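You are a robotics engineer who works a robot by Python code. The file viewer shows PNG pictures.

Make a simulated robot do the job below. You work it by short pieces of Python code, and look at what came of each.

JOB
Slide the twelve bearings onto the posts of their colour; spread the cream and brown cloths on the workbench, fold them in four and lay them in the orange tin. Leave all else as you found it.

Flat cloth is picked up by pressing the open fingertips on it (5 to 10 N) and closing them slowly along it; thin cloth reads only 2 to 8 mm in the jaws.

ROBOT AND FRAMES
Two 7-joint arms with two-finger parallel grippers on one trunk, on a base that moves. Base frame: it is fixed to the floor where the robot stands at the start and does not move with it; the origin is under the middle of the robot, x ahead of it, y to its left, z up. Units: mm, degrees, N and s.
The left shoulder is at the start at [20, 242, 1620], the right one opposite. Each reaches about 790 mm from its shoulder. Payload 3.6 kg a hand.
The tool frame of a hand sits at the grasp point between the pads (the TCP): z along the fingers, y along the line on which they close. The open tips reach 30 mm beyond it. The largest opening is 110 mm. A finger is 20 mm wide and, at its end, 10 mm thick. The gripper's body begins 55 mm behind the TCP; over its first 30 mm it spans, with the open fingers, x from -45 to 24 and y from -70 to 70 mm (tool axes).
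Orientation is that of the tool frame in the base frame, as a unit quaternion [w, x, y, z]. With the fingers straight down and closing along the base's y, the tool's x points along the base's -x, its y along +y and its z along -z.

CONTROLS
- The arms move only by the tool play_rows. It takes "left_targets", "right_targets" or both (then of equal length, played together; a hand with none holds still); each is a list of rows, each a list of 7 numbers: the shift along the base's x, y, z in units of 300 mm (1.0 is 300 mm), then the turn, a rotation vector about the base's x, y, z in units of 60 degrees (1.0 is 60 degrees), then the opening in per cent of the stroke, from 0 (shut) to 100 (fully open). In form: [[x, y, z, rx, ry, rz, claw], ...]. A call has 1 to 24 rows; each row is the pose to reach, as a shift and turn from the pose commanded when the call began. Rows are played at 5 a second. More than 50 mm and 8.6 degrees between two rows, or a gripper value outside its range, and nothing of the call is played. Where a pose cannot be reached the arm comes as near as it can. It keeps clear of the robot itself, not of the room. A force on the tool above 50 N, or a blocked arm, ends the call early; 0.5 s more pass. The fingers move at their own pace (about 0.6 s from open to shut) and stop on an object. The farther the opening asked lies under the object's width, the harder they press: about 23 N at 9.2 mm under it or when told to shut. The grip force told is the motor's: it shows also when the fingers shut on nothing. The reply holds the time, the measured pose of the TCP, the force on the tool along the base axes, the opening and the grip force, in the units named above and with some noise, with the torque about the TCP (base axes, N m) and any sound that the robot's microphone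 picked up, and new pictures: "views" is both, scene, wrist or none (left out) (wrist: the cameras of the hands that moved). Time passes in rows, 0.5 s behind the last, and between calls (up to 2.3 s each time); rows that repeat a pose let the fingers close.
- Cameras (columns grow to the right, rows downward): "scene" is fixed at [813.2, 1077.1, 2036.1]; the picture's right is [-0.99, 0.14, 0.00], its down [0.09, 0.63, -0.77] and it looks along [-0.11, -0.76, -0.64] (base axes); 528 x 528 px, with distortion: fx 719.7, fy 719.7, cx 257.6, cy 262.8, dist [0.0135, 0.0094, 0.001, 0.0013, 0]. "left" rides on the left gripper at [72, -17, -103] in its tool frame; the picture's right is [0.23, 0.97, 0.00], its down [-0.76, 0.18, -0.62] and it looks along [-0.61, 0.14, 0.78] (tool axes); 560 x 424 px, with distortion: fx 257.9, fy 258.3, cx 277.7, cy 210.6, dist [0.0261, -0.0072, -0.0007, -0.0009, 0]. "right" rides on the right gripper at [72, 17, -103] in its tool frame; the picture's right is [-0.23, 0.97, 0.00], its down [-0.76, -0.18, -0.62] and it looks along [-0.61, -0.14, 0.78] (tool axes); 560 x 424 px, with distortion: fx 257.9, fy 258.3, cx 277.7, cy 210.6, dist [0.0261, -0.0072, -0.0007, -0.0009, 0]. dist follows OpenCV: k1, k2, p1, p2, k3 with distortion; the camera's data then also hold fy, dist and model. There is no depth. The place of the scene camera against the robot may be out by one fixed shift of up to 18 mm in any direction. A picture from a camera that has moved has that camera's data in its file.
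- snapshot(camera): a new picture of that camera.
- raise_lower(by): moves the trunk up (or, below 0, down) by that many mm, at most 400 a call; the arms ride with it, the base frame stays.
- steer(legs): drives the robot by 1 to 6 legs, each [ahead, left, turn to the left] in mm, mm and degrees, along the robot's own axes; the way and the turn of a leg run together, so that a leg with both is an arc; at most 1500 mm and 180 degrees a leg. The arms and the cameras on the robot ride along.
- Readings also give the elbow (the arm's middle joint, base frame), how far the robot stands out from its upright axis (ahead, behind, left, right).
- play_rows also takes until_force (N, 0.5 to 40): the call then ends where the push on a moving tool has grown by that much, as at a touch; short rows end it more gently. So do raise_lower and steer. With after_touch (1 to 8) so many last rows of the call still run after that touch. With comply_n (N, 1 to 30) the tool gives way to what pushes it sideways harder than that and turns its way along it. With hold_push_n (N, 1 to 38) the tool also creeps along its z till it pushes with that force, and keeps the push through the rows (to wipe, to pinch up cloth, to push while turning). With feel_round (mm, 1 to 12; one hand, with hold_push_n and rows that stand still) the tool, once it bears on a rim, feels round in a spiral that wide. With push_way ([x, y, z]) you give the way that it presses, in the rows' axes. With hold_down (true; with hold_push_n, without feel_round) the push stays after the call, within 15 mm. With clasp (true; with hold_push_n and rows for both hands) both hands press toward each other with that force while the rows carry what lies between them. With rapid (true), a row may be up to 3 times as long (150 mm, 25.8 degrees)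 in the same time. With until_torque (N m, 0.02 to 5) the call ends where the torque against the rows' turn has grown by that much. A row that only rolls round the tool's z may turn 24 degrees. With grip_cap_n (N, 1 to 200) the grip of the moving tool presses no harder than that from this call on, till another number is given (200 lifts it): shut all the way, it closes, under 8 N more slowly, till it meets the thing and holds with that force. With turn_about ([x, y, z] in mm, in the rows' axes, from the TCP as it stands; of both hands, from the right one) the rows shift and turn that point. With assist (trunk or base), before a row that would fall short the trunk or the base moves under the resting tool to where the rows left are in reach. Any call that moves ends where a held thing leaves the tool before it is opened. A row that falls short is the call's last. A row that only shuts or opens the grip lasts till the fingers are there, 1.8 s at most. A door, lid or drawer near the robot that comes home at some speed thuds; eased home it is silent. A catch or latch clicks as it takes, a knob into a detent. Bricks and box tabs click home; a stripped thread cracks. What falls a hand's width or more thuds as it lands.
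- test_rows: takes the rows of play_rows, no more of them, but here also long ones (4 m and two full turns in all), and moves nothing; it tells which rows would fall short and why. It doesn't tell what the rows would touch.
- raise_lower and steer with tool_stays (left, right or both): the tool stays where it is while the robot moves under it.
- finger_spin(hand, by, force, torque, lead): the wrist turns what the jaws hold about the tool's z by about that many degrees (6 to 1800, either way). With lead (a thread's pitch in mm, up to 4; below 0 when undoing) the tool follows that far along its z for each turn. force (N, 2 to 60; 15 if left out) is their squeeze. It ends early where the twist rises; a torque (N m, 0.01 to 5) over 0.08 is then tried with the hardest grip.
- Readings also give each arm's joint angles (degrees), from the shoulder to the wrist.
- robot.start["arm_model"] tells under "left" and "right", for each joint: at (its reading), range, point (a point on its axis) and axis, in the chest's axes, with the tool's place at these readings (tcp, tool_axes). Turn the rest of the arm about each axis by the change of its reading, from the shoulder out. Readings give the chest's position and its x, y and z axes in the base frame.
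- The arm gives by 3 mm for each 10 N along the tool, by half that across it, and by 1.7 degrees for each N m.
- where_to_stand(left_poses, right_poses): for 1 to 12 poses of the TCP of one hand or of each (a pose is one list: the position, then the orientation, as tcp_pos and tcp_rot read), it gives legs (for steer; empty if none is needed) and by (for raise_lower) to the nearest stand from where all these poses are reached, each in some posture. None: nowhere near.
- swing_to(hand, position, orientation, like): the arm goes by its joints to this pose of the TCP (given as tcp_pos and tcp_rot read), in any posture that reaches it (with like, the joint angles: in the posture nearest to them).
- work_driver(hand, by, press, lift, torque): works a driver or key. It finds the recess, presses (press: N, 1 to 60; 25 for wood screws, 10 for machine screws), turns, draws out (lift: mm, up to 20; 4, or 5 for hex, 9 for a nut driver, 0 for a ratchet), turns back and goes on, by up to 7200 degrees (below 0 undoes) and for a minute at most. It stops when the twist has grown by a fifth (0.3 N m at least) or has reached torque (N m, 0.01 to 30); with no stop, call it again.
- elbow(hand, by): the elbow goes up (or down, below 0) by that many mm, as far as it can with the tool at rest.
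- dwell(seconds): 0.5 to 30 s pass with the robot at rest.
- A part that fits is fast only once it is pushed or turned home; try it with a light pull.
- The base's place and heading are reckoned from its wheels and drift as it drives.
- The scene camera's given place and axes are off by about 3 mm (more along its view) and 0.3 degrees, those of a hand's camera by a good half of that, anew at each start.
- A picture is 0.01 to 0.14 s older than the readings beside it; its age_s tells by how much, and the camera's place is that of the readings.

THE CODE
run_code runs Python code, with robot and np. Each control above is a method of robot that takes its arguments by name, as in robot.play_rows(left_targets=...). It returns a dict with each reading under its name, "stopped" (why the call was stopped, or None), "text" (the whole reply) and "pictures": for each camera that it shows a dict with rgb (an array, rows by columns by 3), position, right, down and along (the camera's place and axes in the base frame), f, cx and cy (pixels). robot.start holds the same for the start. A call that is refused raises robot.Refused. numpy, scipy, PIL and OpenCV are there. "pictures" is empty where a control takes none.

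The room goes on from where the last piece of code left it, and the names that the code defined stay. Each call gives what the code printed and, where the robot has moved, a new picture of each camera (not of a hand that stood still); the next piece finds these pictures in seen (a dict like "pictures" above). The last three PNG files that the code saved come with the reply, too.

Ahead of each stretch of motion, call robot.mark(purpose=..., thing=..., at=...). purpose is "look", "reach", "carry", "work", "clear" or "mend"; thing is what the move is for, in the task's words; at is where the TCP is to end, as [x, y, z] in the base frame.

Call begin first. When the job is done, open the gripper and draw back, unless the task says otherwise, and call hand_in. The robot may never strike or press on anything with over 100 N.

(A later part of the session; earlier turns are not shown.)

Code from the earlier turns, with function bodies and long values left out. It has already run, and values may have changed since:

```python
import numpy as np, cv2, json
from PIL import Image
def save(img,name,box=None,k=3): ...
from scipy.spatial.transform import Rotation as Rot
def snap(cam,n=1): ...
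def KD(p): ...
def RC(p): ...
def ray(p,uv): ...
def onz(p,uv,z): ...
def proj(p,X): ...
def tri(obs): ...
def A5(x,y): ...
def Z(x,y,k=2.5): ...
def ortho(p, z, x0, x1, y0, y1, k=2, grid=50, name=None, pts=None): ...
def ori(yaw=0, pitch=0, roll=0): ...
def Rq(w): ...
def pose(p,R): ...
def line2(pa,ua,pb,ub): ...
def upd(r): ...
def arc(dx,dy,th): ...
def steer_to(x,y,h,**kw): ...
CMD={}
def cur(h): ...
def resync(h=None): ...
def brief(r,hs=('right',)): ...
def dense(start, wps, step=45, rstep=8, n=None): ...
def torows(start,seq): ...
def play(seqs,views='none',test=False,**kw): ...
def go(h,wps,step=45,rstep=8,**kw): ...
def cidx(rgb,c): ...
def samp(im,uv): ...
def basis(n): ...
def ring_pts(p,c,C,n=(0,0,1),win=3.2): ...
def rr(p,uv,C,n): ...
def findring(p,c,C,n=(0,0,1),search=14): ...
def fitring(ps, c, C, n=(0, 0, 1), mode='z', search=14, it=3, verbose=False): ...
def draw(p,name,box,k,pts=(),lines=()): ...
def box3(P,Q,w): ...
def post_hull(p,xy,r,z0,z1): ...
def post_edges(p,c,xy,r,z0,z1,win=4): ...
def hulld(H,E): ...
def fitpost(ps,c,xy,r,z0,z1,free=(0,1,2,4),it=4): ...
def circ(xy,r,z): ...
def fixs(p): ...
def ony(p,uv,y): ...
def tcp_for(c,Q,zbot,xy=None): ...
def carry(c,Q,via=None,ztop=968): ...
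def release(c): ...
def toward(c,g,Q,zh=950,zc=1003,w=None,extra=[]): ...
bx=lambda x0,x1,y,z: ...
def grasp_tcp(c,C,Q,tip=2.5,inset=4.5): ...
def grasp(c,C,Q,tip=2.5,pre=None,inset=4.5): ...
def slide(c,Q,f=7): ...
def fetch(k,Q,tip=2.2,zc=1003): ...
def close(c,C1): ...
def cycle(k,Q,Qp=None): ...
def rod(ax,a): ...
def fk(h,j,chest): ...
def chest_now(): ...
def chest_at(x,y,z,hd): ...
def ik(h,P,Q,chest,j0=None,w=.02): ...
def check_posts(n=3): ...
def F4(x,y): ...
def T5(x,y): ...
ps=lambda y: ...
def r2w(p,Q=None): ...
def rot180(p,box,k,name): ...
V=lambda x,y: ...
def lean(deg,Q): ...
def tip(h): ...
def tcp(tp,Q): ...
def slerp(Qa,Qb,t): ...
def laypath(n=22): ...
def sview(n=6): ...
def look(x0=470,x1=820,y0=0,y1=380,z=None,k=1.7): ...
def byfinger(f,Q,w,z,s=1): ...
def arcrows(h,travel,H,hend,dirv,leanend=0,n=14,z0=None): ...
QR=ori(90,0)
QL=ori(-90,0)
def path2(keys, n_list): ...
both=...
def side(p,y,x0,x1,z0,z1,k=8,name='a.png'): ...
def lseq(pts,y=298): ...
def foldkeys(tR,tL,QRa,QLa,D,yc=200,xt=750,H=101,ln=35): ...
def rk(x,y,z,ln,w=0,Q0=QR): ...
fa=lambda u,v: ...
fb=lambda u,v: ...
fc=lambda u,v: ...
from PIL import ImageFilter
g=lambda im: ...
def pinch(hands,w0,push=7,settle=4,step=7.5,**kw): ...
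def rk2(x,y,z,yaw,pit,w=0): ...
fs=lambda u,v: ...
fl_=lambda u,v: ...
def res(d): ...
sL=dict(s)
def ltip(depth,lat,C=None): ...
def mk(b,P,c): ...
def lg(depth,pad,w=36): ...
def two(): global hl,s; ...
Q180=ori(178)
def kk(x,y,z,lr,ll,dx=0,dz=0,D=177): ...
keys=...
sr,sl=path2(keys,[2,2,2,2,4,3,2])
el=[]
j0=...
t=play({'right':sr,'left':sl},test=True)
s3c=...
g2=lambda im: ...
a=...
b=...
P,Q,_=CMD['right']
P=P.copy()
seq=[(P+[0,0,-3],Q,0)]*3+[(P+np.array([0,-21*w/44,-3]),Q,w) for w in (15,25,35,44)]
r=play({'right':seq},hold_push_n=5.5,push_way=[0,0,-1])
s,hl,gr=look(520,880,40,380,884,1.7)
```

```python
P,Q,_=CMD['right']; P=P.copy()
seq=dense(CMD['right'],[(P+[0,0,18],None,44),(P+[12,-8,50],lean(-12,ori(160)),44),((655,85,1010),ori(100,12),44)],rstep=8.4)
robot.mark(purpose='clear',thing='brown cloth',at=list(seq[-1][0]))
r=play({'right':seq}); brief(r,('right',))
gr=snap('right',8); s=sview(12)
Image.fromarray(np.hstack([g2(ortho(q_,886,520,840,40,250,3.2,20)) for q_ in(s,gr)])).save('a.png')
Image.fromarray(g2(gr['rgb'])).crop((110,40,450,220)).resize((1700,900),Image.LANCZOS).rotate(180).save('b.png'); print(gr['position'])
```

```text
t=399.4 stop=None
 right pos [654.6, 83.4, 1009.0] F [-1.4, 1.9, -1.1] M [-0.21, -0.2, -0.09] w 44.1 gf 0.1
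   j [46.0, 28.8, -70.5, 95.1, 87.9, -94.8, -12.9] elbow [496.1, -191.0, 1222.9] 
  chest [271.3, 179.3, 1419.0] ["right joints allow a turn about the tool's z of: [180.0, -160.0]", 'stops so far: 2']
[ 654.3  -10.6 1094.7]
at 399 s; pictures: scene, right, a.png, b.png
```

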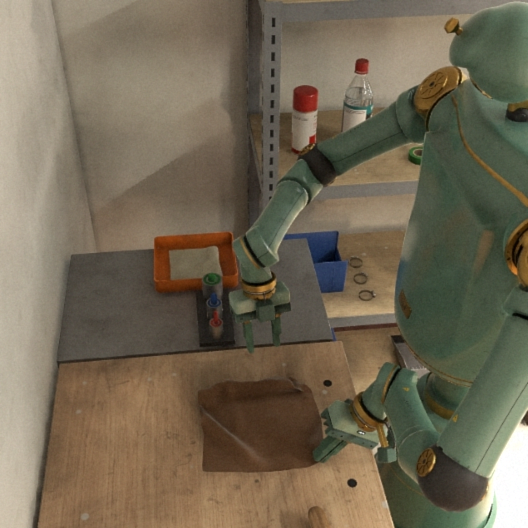

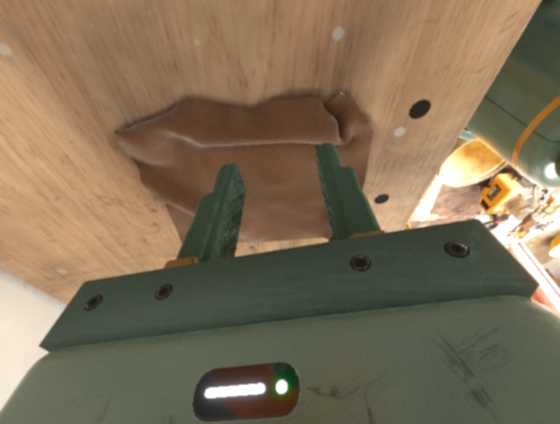

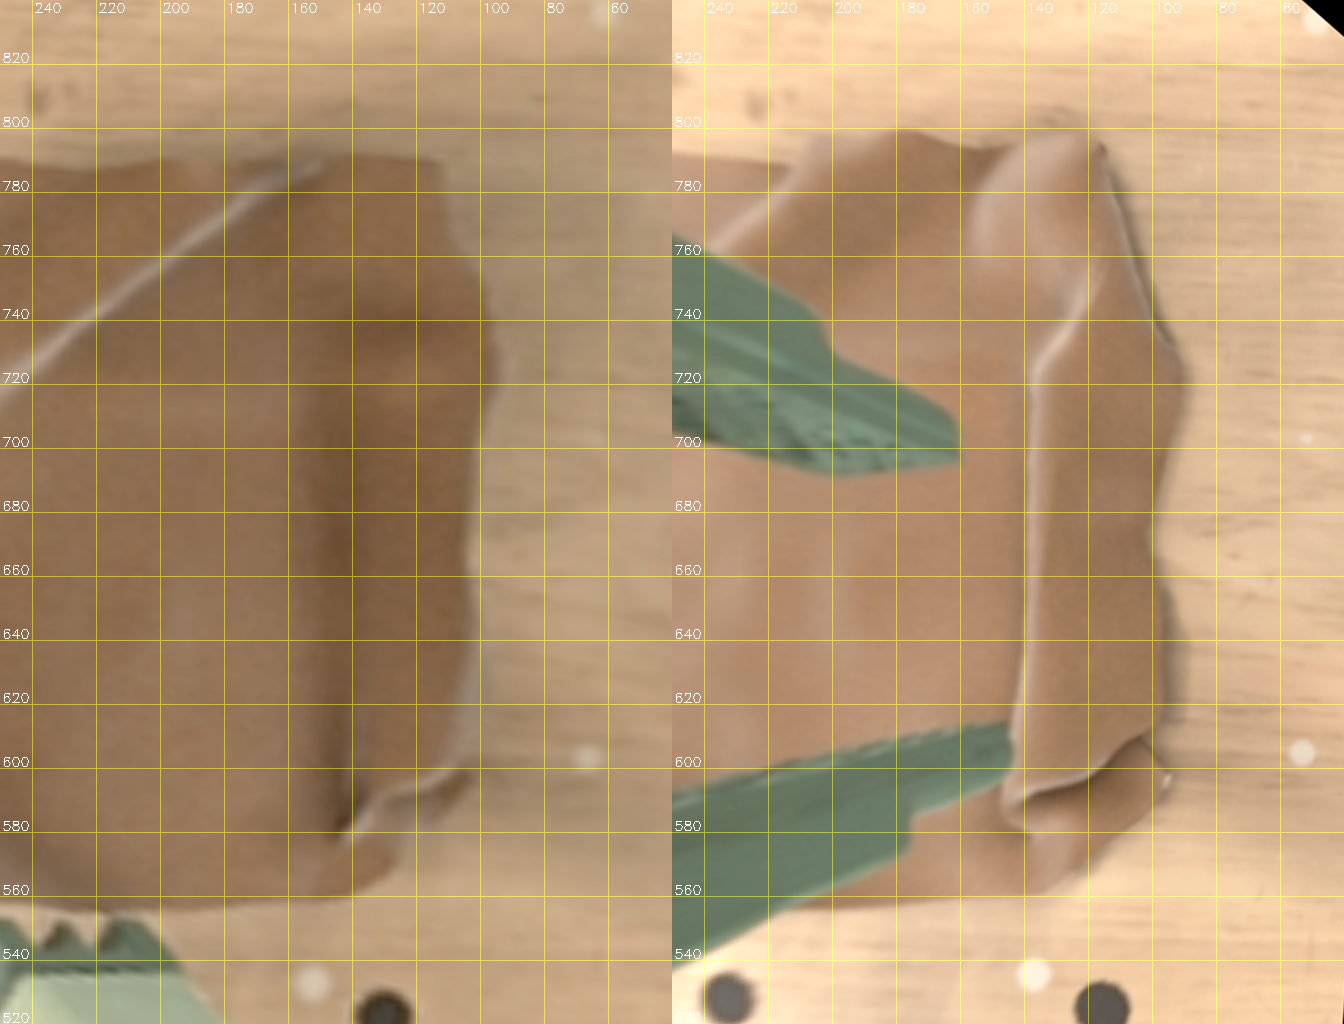

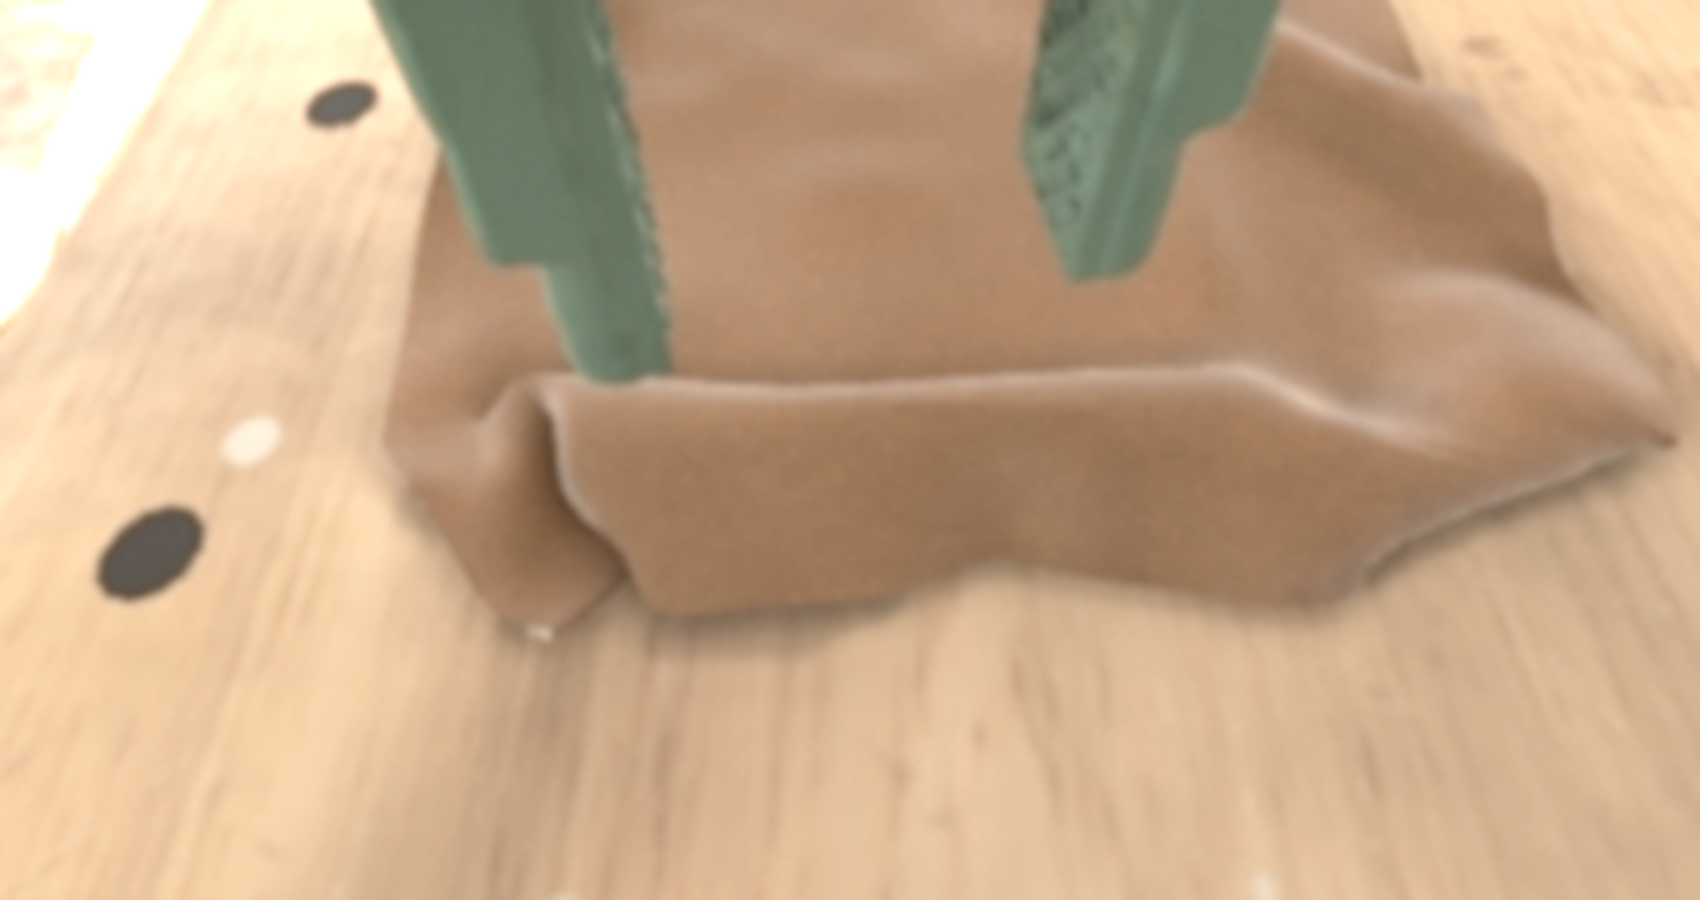

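```python
Qa_=ori(128,0); Pa=np.array([592,106,915.])
seq=dense(CMD['right'],[(Pa+[2,-2,22],Qa_,0),(Pa+[0,0,8],Qa_,0),(Pa,Qa_,0)],step=28)
robot.mark(purpose='reach',thing='brown cloth',at=list(Pa))
r=play({'right':seq})
n=7
seq=[(Pa+[0,0,-1],Qa_,0)]*4+[(Pa+np.array([-26,-15,0])*i/n+[0,0,-1],ori(128-40*i/n,0),0) for i in range(1,n+1)]
robot.mark(purpose='work',thing='brown cloth',at=list(seq[-1][0]))
r=play({'right':seq},hold_push_n=4.5); brief(r,('right','left')); CMD['right'][2]=0
s,hl,gr=look(520,840,40,360,884,1.8); both(hl,gr)
```

```text
t=403.8 stop=None
 right pos [565.8, 90.6, 912.4] F [0.2, 2.4, 5.1] M [-0.19, -0.25, -0.05] w 0.0 gf 11.2
   j [33.0, 24.1, -77.9, 95.2, 66.1, -97.2, 10.5] elbow [448.9, -166.0, 1171.2]
 left pos [564.0, 308.0, 917.0] F [-0.5, 0.0, 0.7] M [0.0, 0.03, 0.03] w 2.0 gf 22.9
   j [41.0, 33.3, -108.1, 108.5, 21.5, -89.9, 43.7] elbow [464.9, 567.1, 1201.9] 
  chest [270.9, 179.7, 1419.0] ["right joints allow a turn about the tool's z of: [190.0, -190.0]", 'stops so far: 2']
at 404 s; pictures: scene, right, a.png, b.png
```

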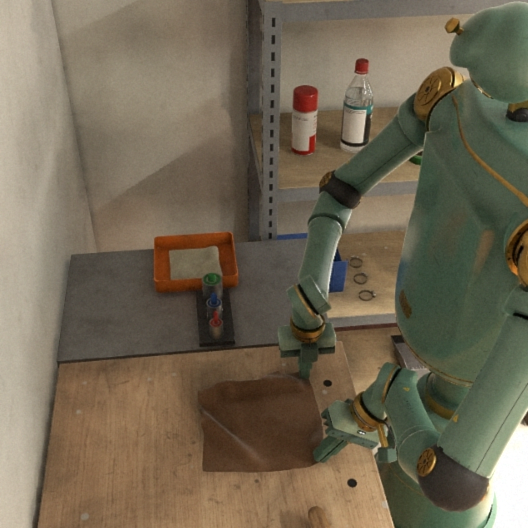

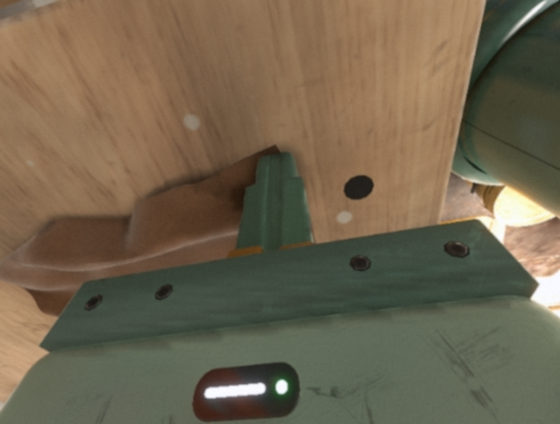

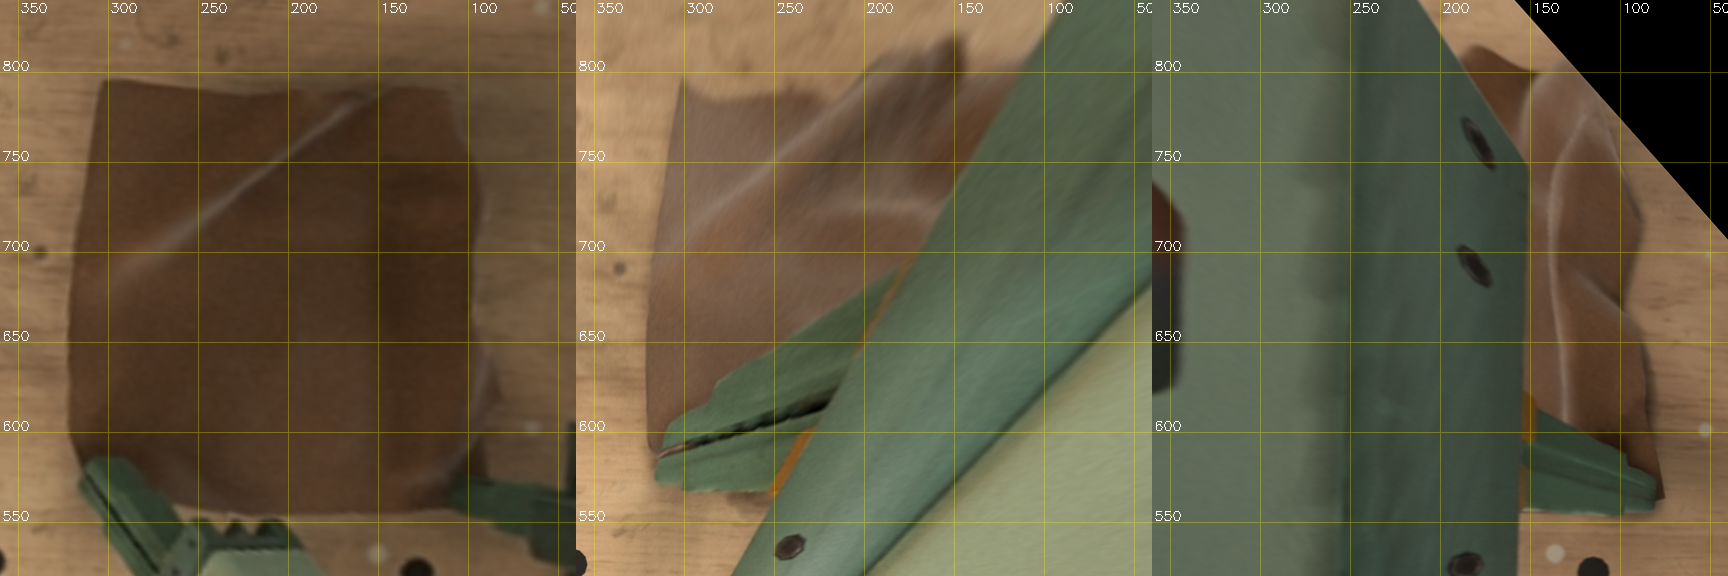

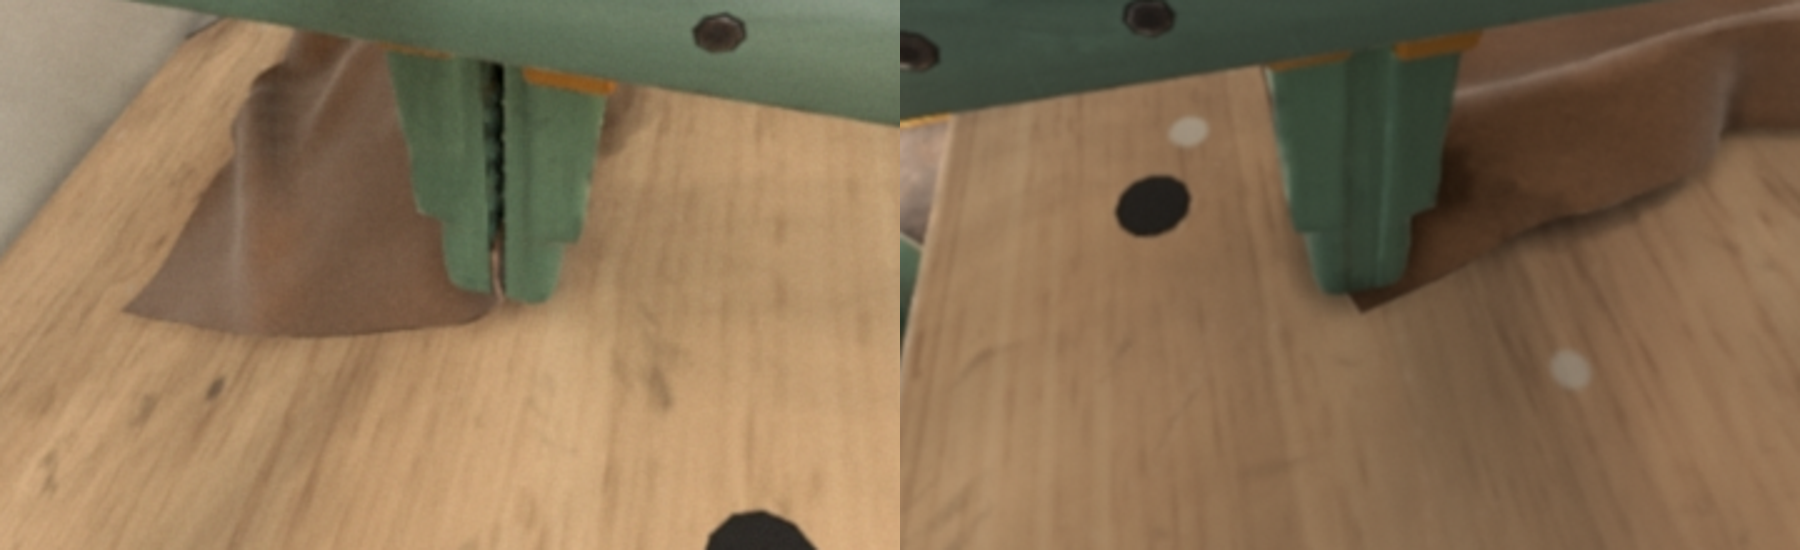

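```python
PL,Ql,_=CMD['left']; PR,Qr,_=CMD['right']; PL=PL.copy(); PR=PR.copy()
a_=np.radians(35); ax=np.array([np.sin(a_),0,-np.cos(a_)]); up_=np.array([np.cos(a_),0,np.sin(a_)])
Qfl=lean(25,QL); Qfr=lean(25,ori(96))
FL=tcp((787,291,888.5),Qfl); FR=tcp((785,119,888.5),Qfr)
sl=[(PL+up_*3,Ql,20),(PL+up_*7,Ql,20),(PL+up_*7-ax*10,Ql,20),(PL+up_*7-ax*30,Ql,20)]
sl+=dense(sl[-1],[((600,303,985),lean(31,QL),20),(FL+[-20,0,45],Qfl,0),(FL+[-2,0,10],Qfl,0),(FL,Qfl,0)],step=40)
sl=[(p,q,w if w>=20 else 0) for p,q,w in sl]
sr=dense(CMD['right'],[(PR+[0,0,14],None,0),(PR+[30,3,50],lean(5,QR),0),(FR+[-20,0,45],Qfr,0),(FR+[-2,0,10],Qfr,0),(FR,Qfr,0)],step=24)
print(len(sr),len(sl))
t=play({'right':sr,'left':sl},test=True)
if 'every row' in t['text']:
    robot.mark(purpose='reach',thing='brown cloth',at=list(FR))
    r=play({'right':sr,'left':sl}); brief(r,('right','left'))
s,hl,gr=look(520,840,40,360,884,1.8); both(hl,gr)
```

```text
13 12
TEST 13 every row is in reach
t=406.8 stop=None
 right pos [772.5, 118.1, 914.7] F [-1.8, 1.7, 1.3] M [-0.17, -0.23, -0.14] w 0.0 gf 11.2
   j [45.9, 7.5, -78.2, 57.5, 44.2, -66.7, -15.4] elbow [512.8, -77.0, 1201.9]
 left pos [773.1, 290.0, 916.0] F [-0.4, 0.0, 0.8] M [0.0, 0.0, 0.02] w 0.0 gf 18.2
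   j [55.8, 17.7, -98.0, 66.2, 51.5, -59.3, 0.6] elbow [541.0, 485.9, 1239.9] 
  chest [270.6, 179.2, 1419.6] ["left joints allow a turn about the tool's z of: [190.0, -220.0]", "right joints allow a turn about the tool's z of: [190.0, -180.0]", 'stops so far: 2']
at 407 s; pictures: scene, right, left, a.png, b.png
```

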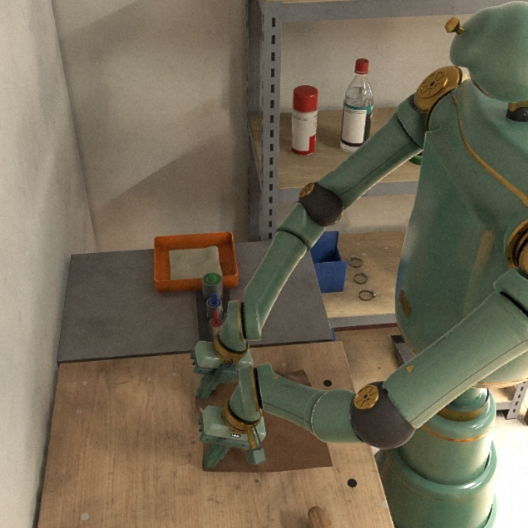

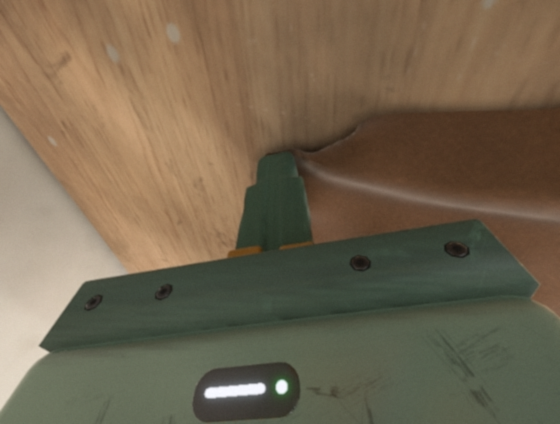

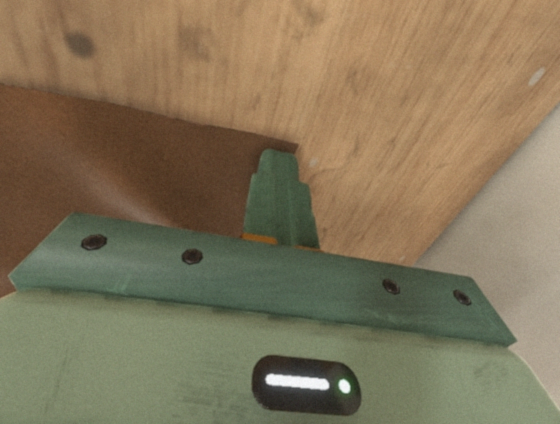

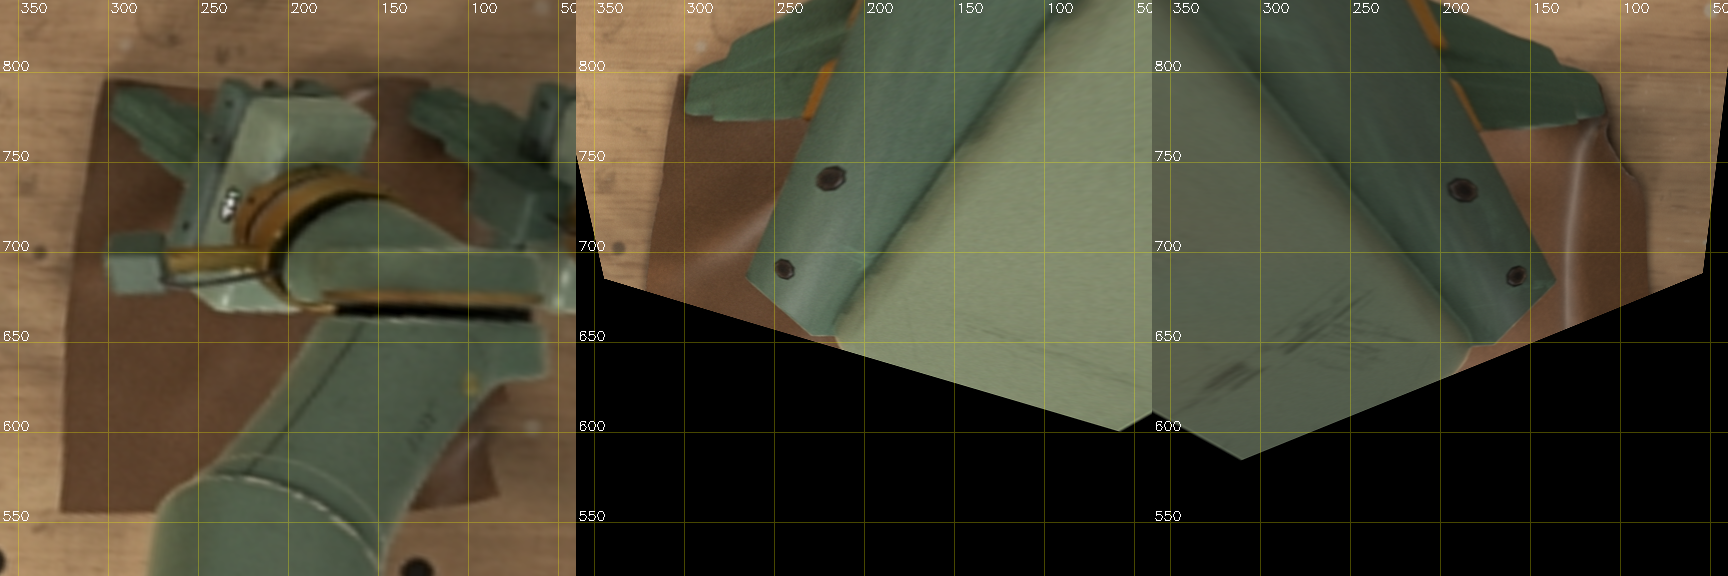

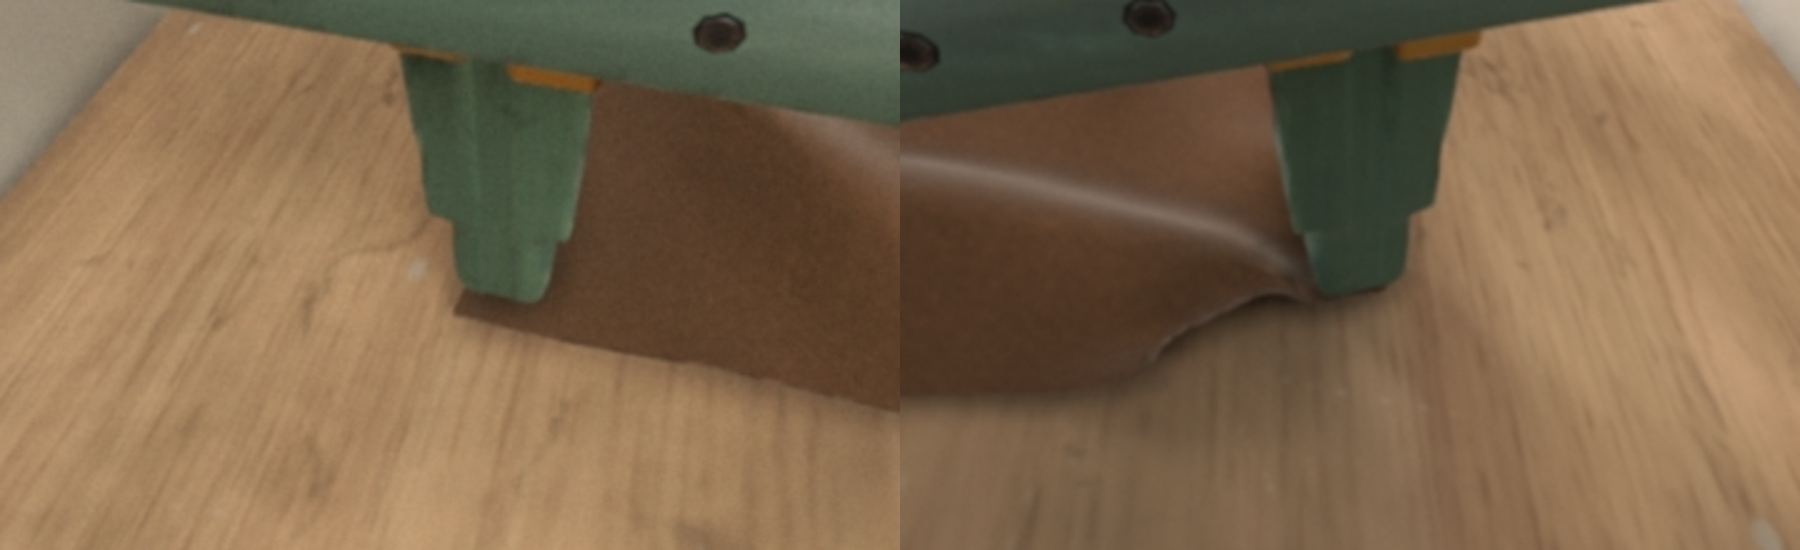

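```python
n=7
sr=[(FR+[0,0,-1],Qfr,0)]*3+[(FR+np.array([11,-35,0])*i/n+[0,0,-1],lean(25,ori(96-10*i/n)),0) for i in range(1,n+1)]
sl=[(FL+[0,0,-2],Qfl,0)]*3+[(FL+np.array([0,21,0])*i/n+[0,0,-2],Qfl,0) for i in range(1,n+1)]
robot.mark(purpose='work',thing='brown cloth',at=list(sr[-1][0]))
r=play({'right':sr,'left':sl},hold_push_n=4.5,push_way=[0,0,-1]); brief(r,('right','left')); CMD['right'][2]=CMD['left'][2]=0
s,hl,gr=look(520,840,40,360,884,1.8); both(hl,gr)
```

```text
t=409.1 stop=None
 right pos [782.3, 83.4, 912.5] F [-1.7, 2.9, 1.1] M [-0.19, -0.21, -0.15] w 0.0 gf 11.5
   j [44.8, 11.4, -74.9, 58.5, 43.9, -64.3, -10.6] elbow [508.1, -99.0, 1200.1]
 left pos [773.1, 311.3, 913.6] F [0.0, -1.1, 3.6] M [0.0, 0.0, 0.03] w 0.0 gf 18.2
   j [55.5, 20.6, -97.9, 67.5, 50.8, -57.5, -0.8] elbow [538.1, 500.9, 1240.1] 
  chest [270.6, 179.3, 1419.6] ["left joints allow a turn about the tool's z of: [190.0, -220.0]", "right joints allow a turn about the tool's z of: [200.0, -180.0]", 'stops so far: 2']
at 409 s; pictures: scene, right, left, a.png, b.png
```

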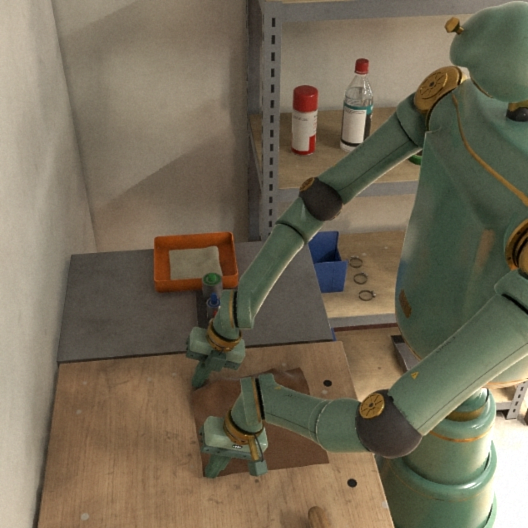

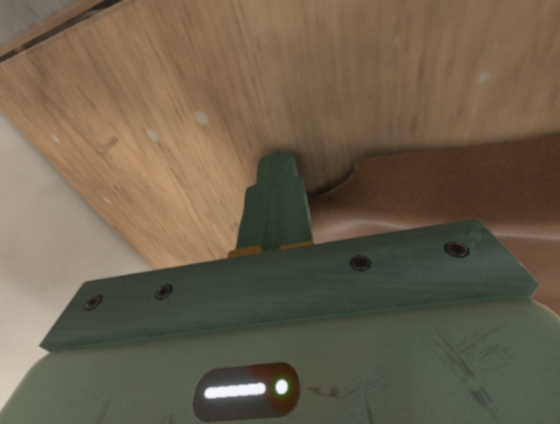

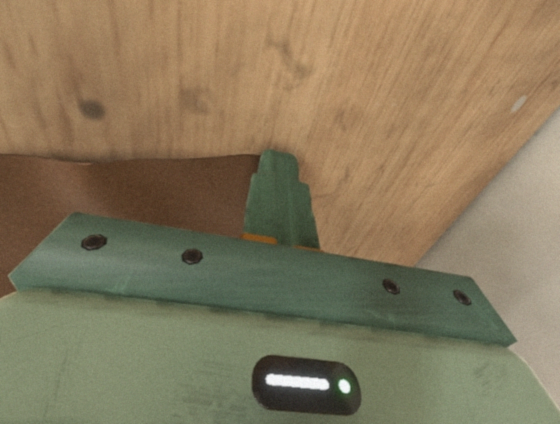

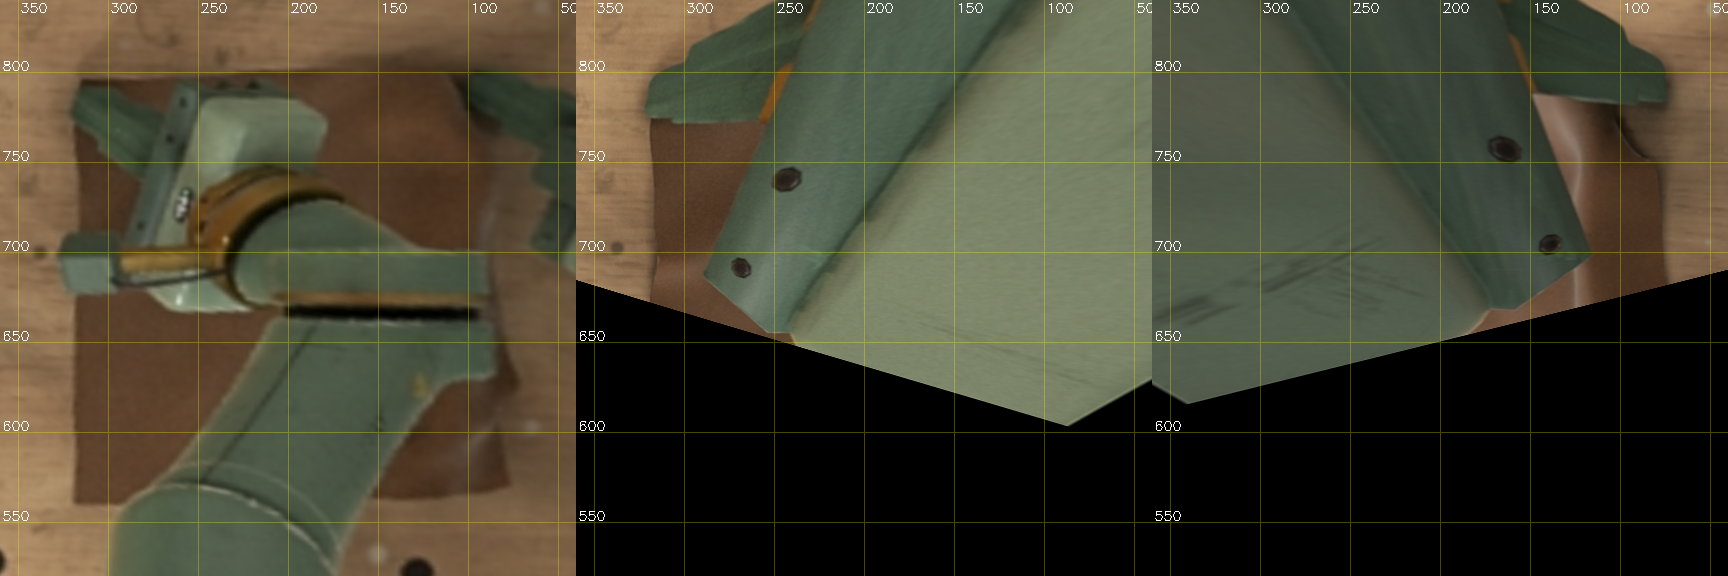

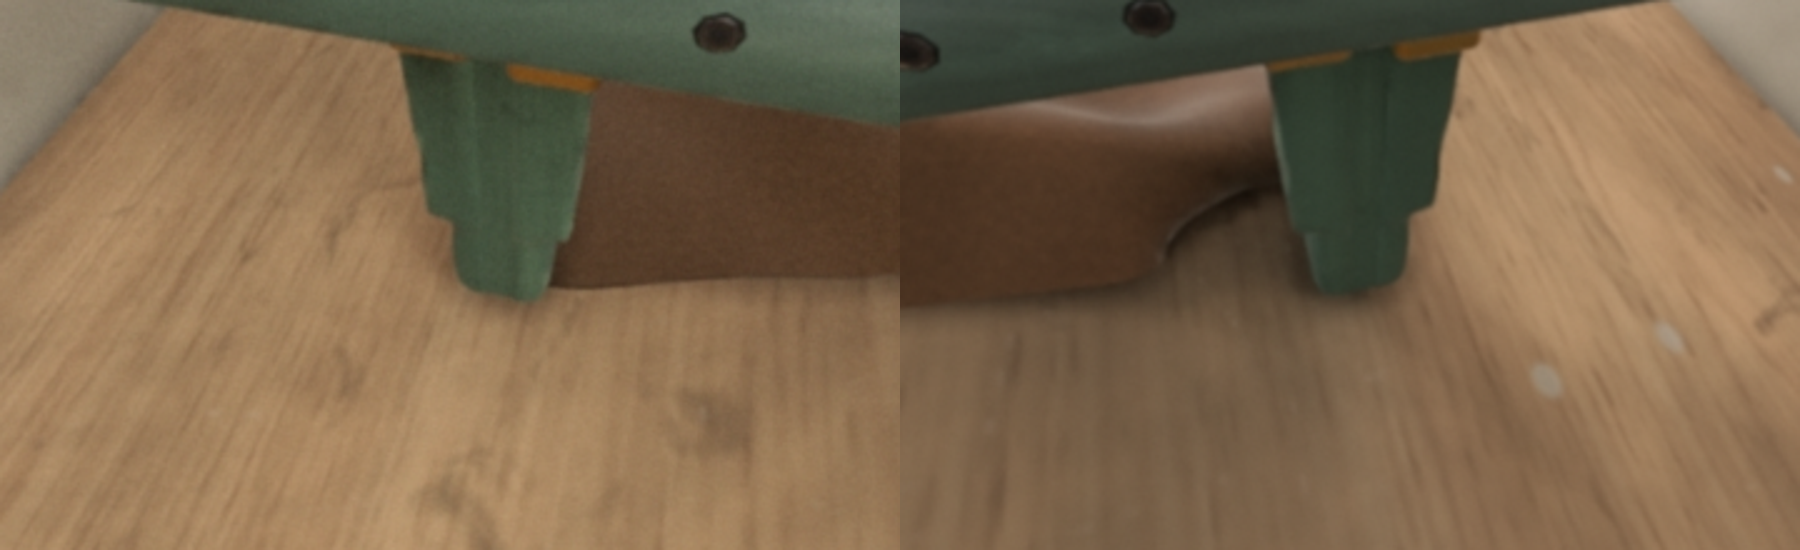

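```python
PL,Ql,_=CMD['left']; PR,Qr,_=CMD['right']; PL=PL.copy(); PR=PR.copy()
sr=dense(CMD['right'],[(PR+[-5,-2,18],None,0),((735,55,985),ori(88,22),44)],step=28)
sl=dense(CMD['left'],[(PL+[-5,2,18],None,0),((685,335,1000),lean(8,QL),44)],step=32)
sr=[(p,q,0 if i==0 else 44) for i,(p,q,w) in enumerate(sr)]; sl=[(p,q,0 if i==0 else 44) for i,(p,q,w) in enumerate(sl)]
robot.mark(purpose='clear',thing='brown cloth',at=list(sr[-1][0]))
r=play({'right':sr,'left':sl}); brief(r,('right','left'))
s,hl,gr=look(520,840,40,360,884,1.8); gr=snap('right',10)
Image.fromarray(g2(gr['rgb'])).crop((110,60,450,240)).resize((1700,900),Image.LANCZOS).rotate(180).save('b.png'); print(gr['position'])
```

```text
t=410.8 stop=None
 right pos [734.9, 54.6, 983.7] F [-1.1, 1.3, -0.9] M [-0.09, -0.13, -0.11] w 43.7 gf 0.0
   j [46.2, 26.2, -64.0, 73.2, 91.5, -79.6, -30.1] elbow [502.0, -178.9, 1223.1]
 left pos [684.9, 335.2, 998.2] F [0.0, 0.0, 0.6] M [0.0, 0.01, 0.01] w 44.5 gf 0.1
   j [63.4, 35.3, -96.6, 97.0, 79.0, -81.2, 3.9] elbow [533.8, 575.1, 1290.8] 
  chest [270.8, 179.2, 1419.6] ["left joints allow a turn about the tool's z of: [180.0, -170.0]", "right joints allow a turn about the tool's z of: [200.0, -140.0]", 'stops so far: 2']
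[ 714.6  -50.6 1052.8]
at 411 s; pictures: scene, right, left, a.png, b.png
```

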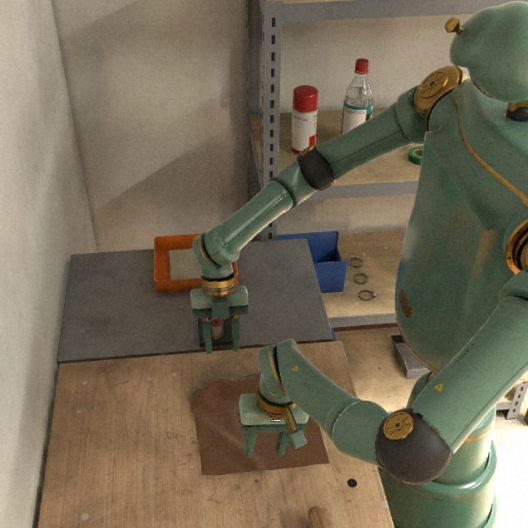

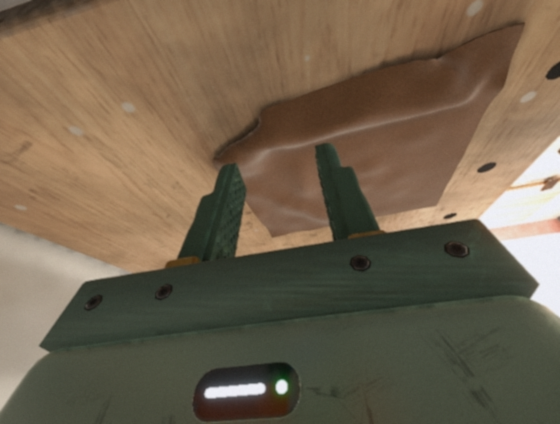

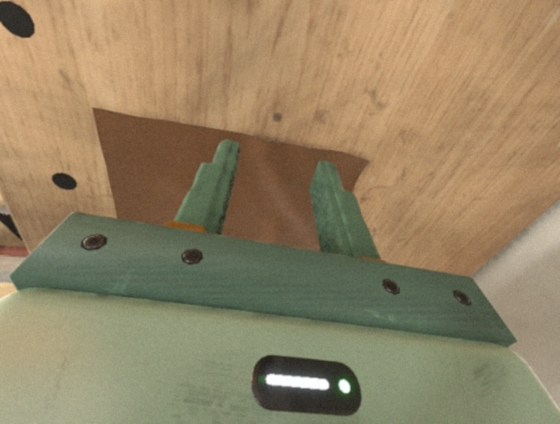

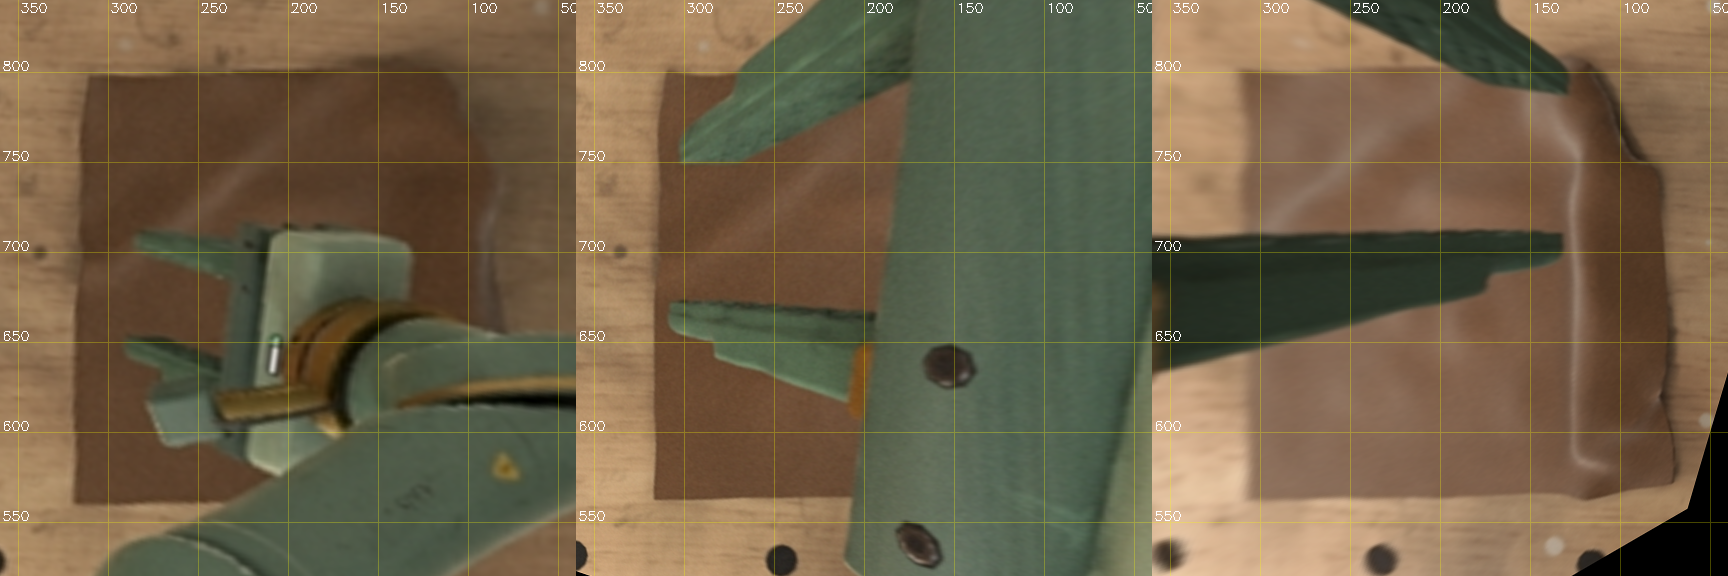

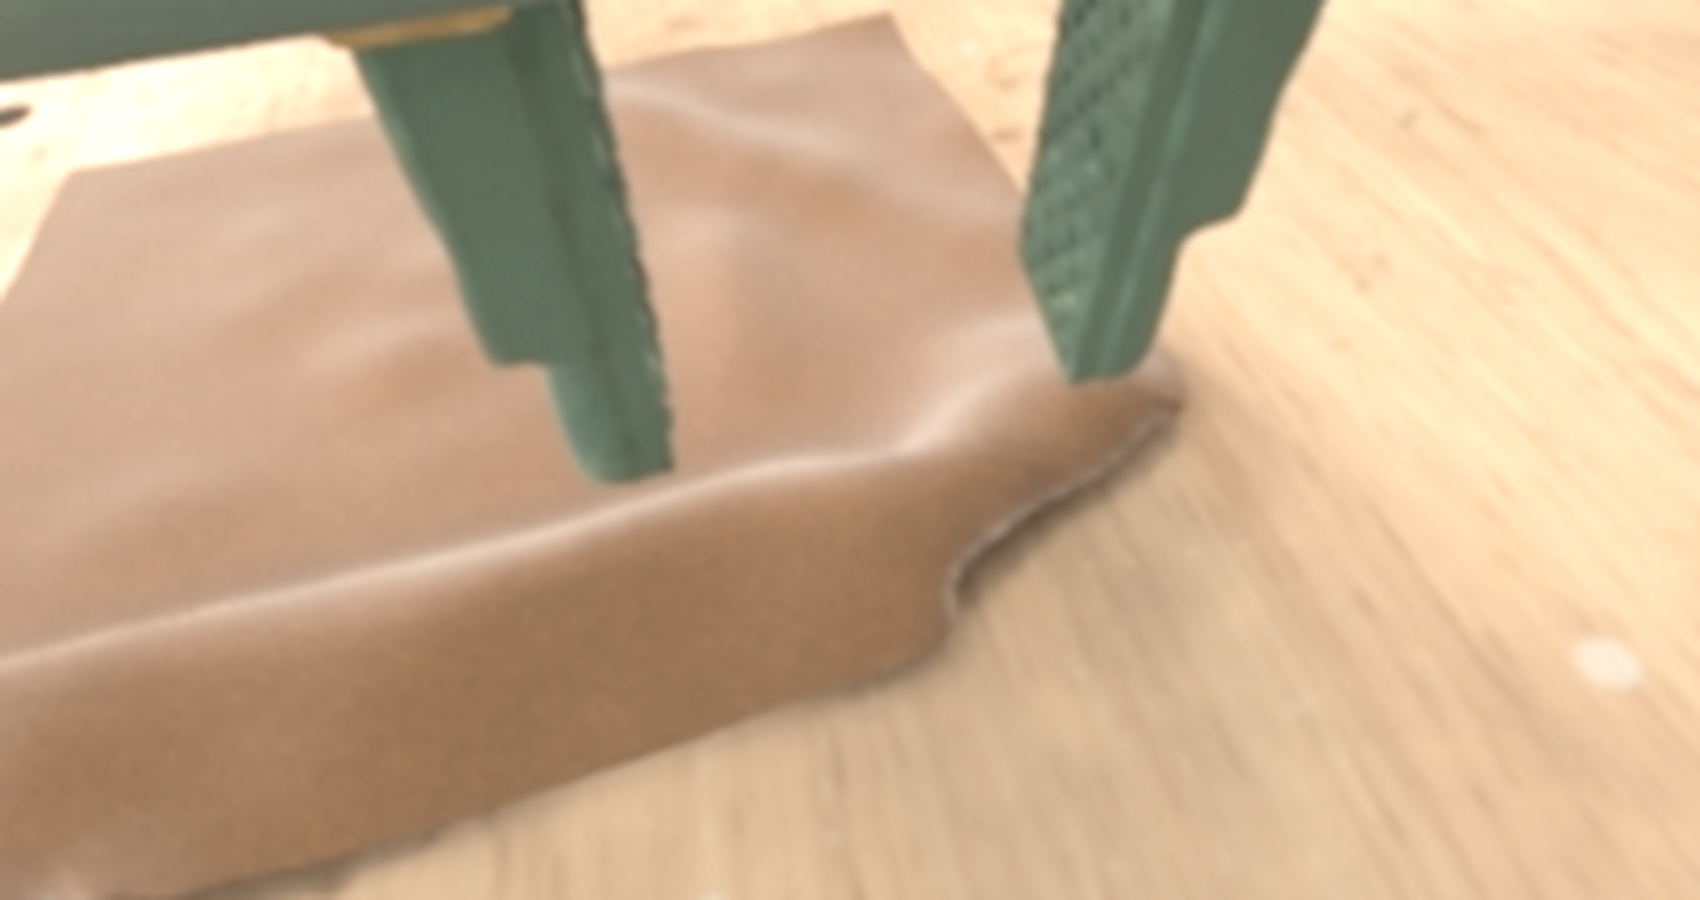

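```python
def lq(yaw,pit,roll):  # roll>0: fingers point toward -y
    return Rot.from_euler('x',-roll,degrees=True)*ori(yaw,pit)
print(lq(0,10,45).apply([0,0,1]))
np.set_printoptions(precision=0)
for cz in (1420,1350):
  j0=None
  for tp,Q in (((795,158,889),lq(5,28,0)),((795,178,889),lq(5,28,0)),((780,180,930),lq(5,8,45)),((775,215,895),lq(5,15,30))):
    j0,e,pts=ik('left',tcp(tp,Q),Q,chest_at(271,179,cz,-.4),j0); print(cz,tp,'err %.1f'%e,j0,pts[3])
np.set_printoptions(precision=2)
Q=lq(5,28,0); play({'left':dense(CMD['left'],[(tcp((795,158,886),Q),Q,40)])},test=True)
gr=snap('right',10); hl=snap('left',6); s=sview(12)
Image.fromarray(np.hstack([g2(ortho(q_,885,700,840,50,230,5,10)) for q_ in(s,gr)])).save('a.png')
```

```text
[ 0.17 -0.7  -0.7 ]
1420 (795, 158, 889) err 0.0 [ 51. -10. -92.  36.  46. -60.  92.] [ 525.  336. 1228.]
1420 (795, 178, 889) err 0.0 [ 51.  -5. -92.  43.  46. -62.  94.] [ 530.  363. 1224.]
1420 (780, 180, 930) err 0.0 [ 39.   9. -50.  47.  96. -59.  30.] [ 505.  445. 1191.]
1420 (775, 215, 895) err 0.0 [ 36.  12. -55.  58.  69. -55.  50.] [ 488.  463. 1179.]
1350 (795, 158, 889) err 0.0 [ 52.  -1. -83.  58.  49. -81.  98.] [ 541.  383. 1163.]
1350 (795, 178, 889) err 0.0 [ 52.   2. -82.  63.  49. -81.  99.] [ 542.  404. 1161.]
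1350 (780, 180, 930) err 0.0 [ 40.  15. -49.  66.  92. -67.  49.] [ 503.  479. 1126.]
1350 (775, 215, 895) err 0.0 [ 37.  18. -53.  74.  70. -67.  65.] [ 490.  492. 1118.]
TEST 13 every row is in reach
at 411 s; pictures: scene, a.png
```

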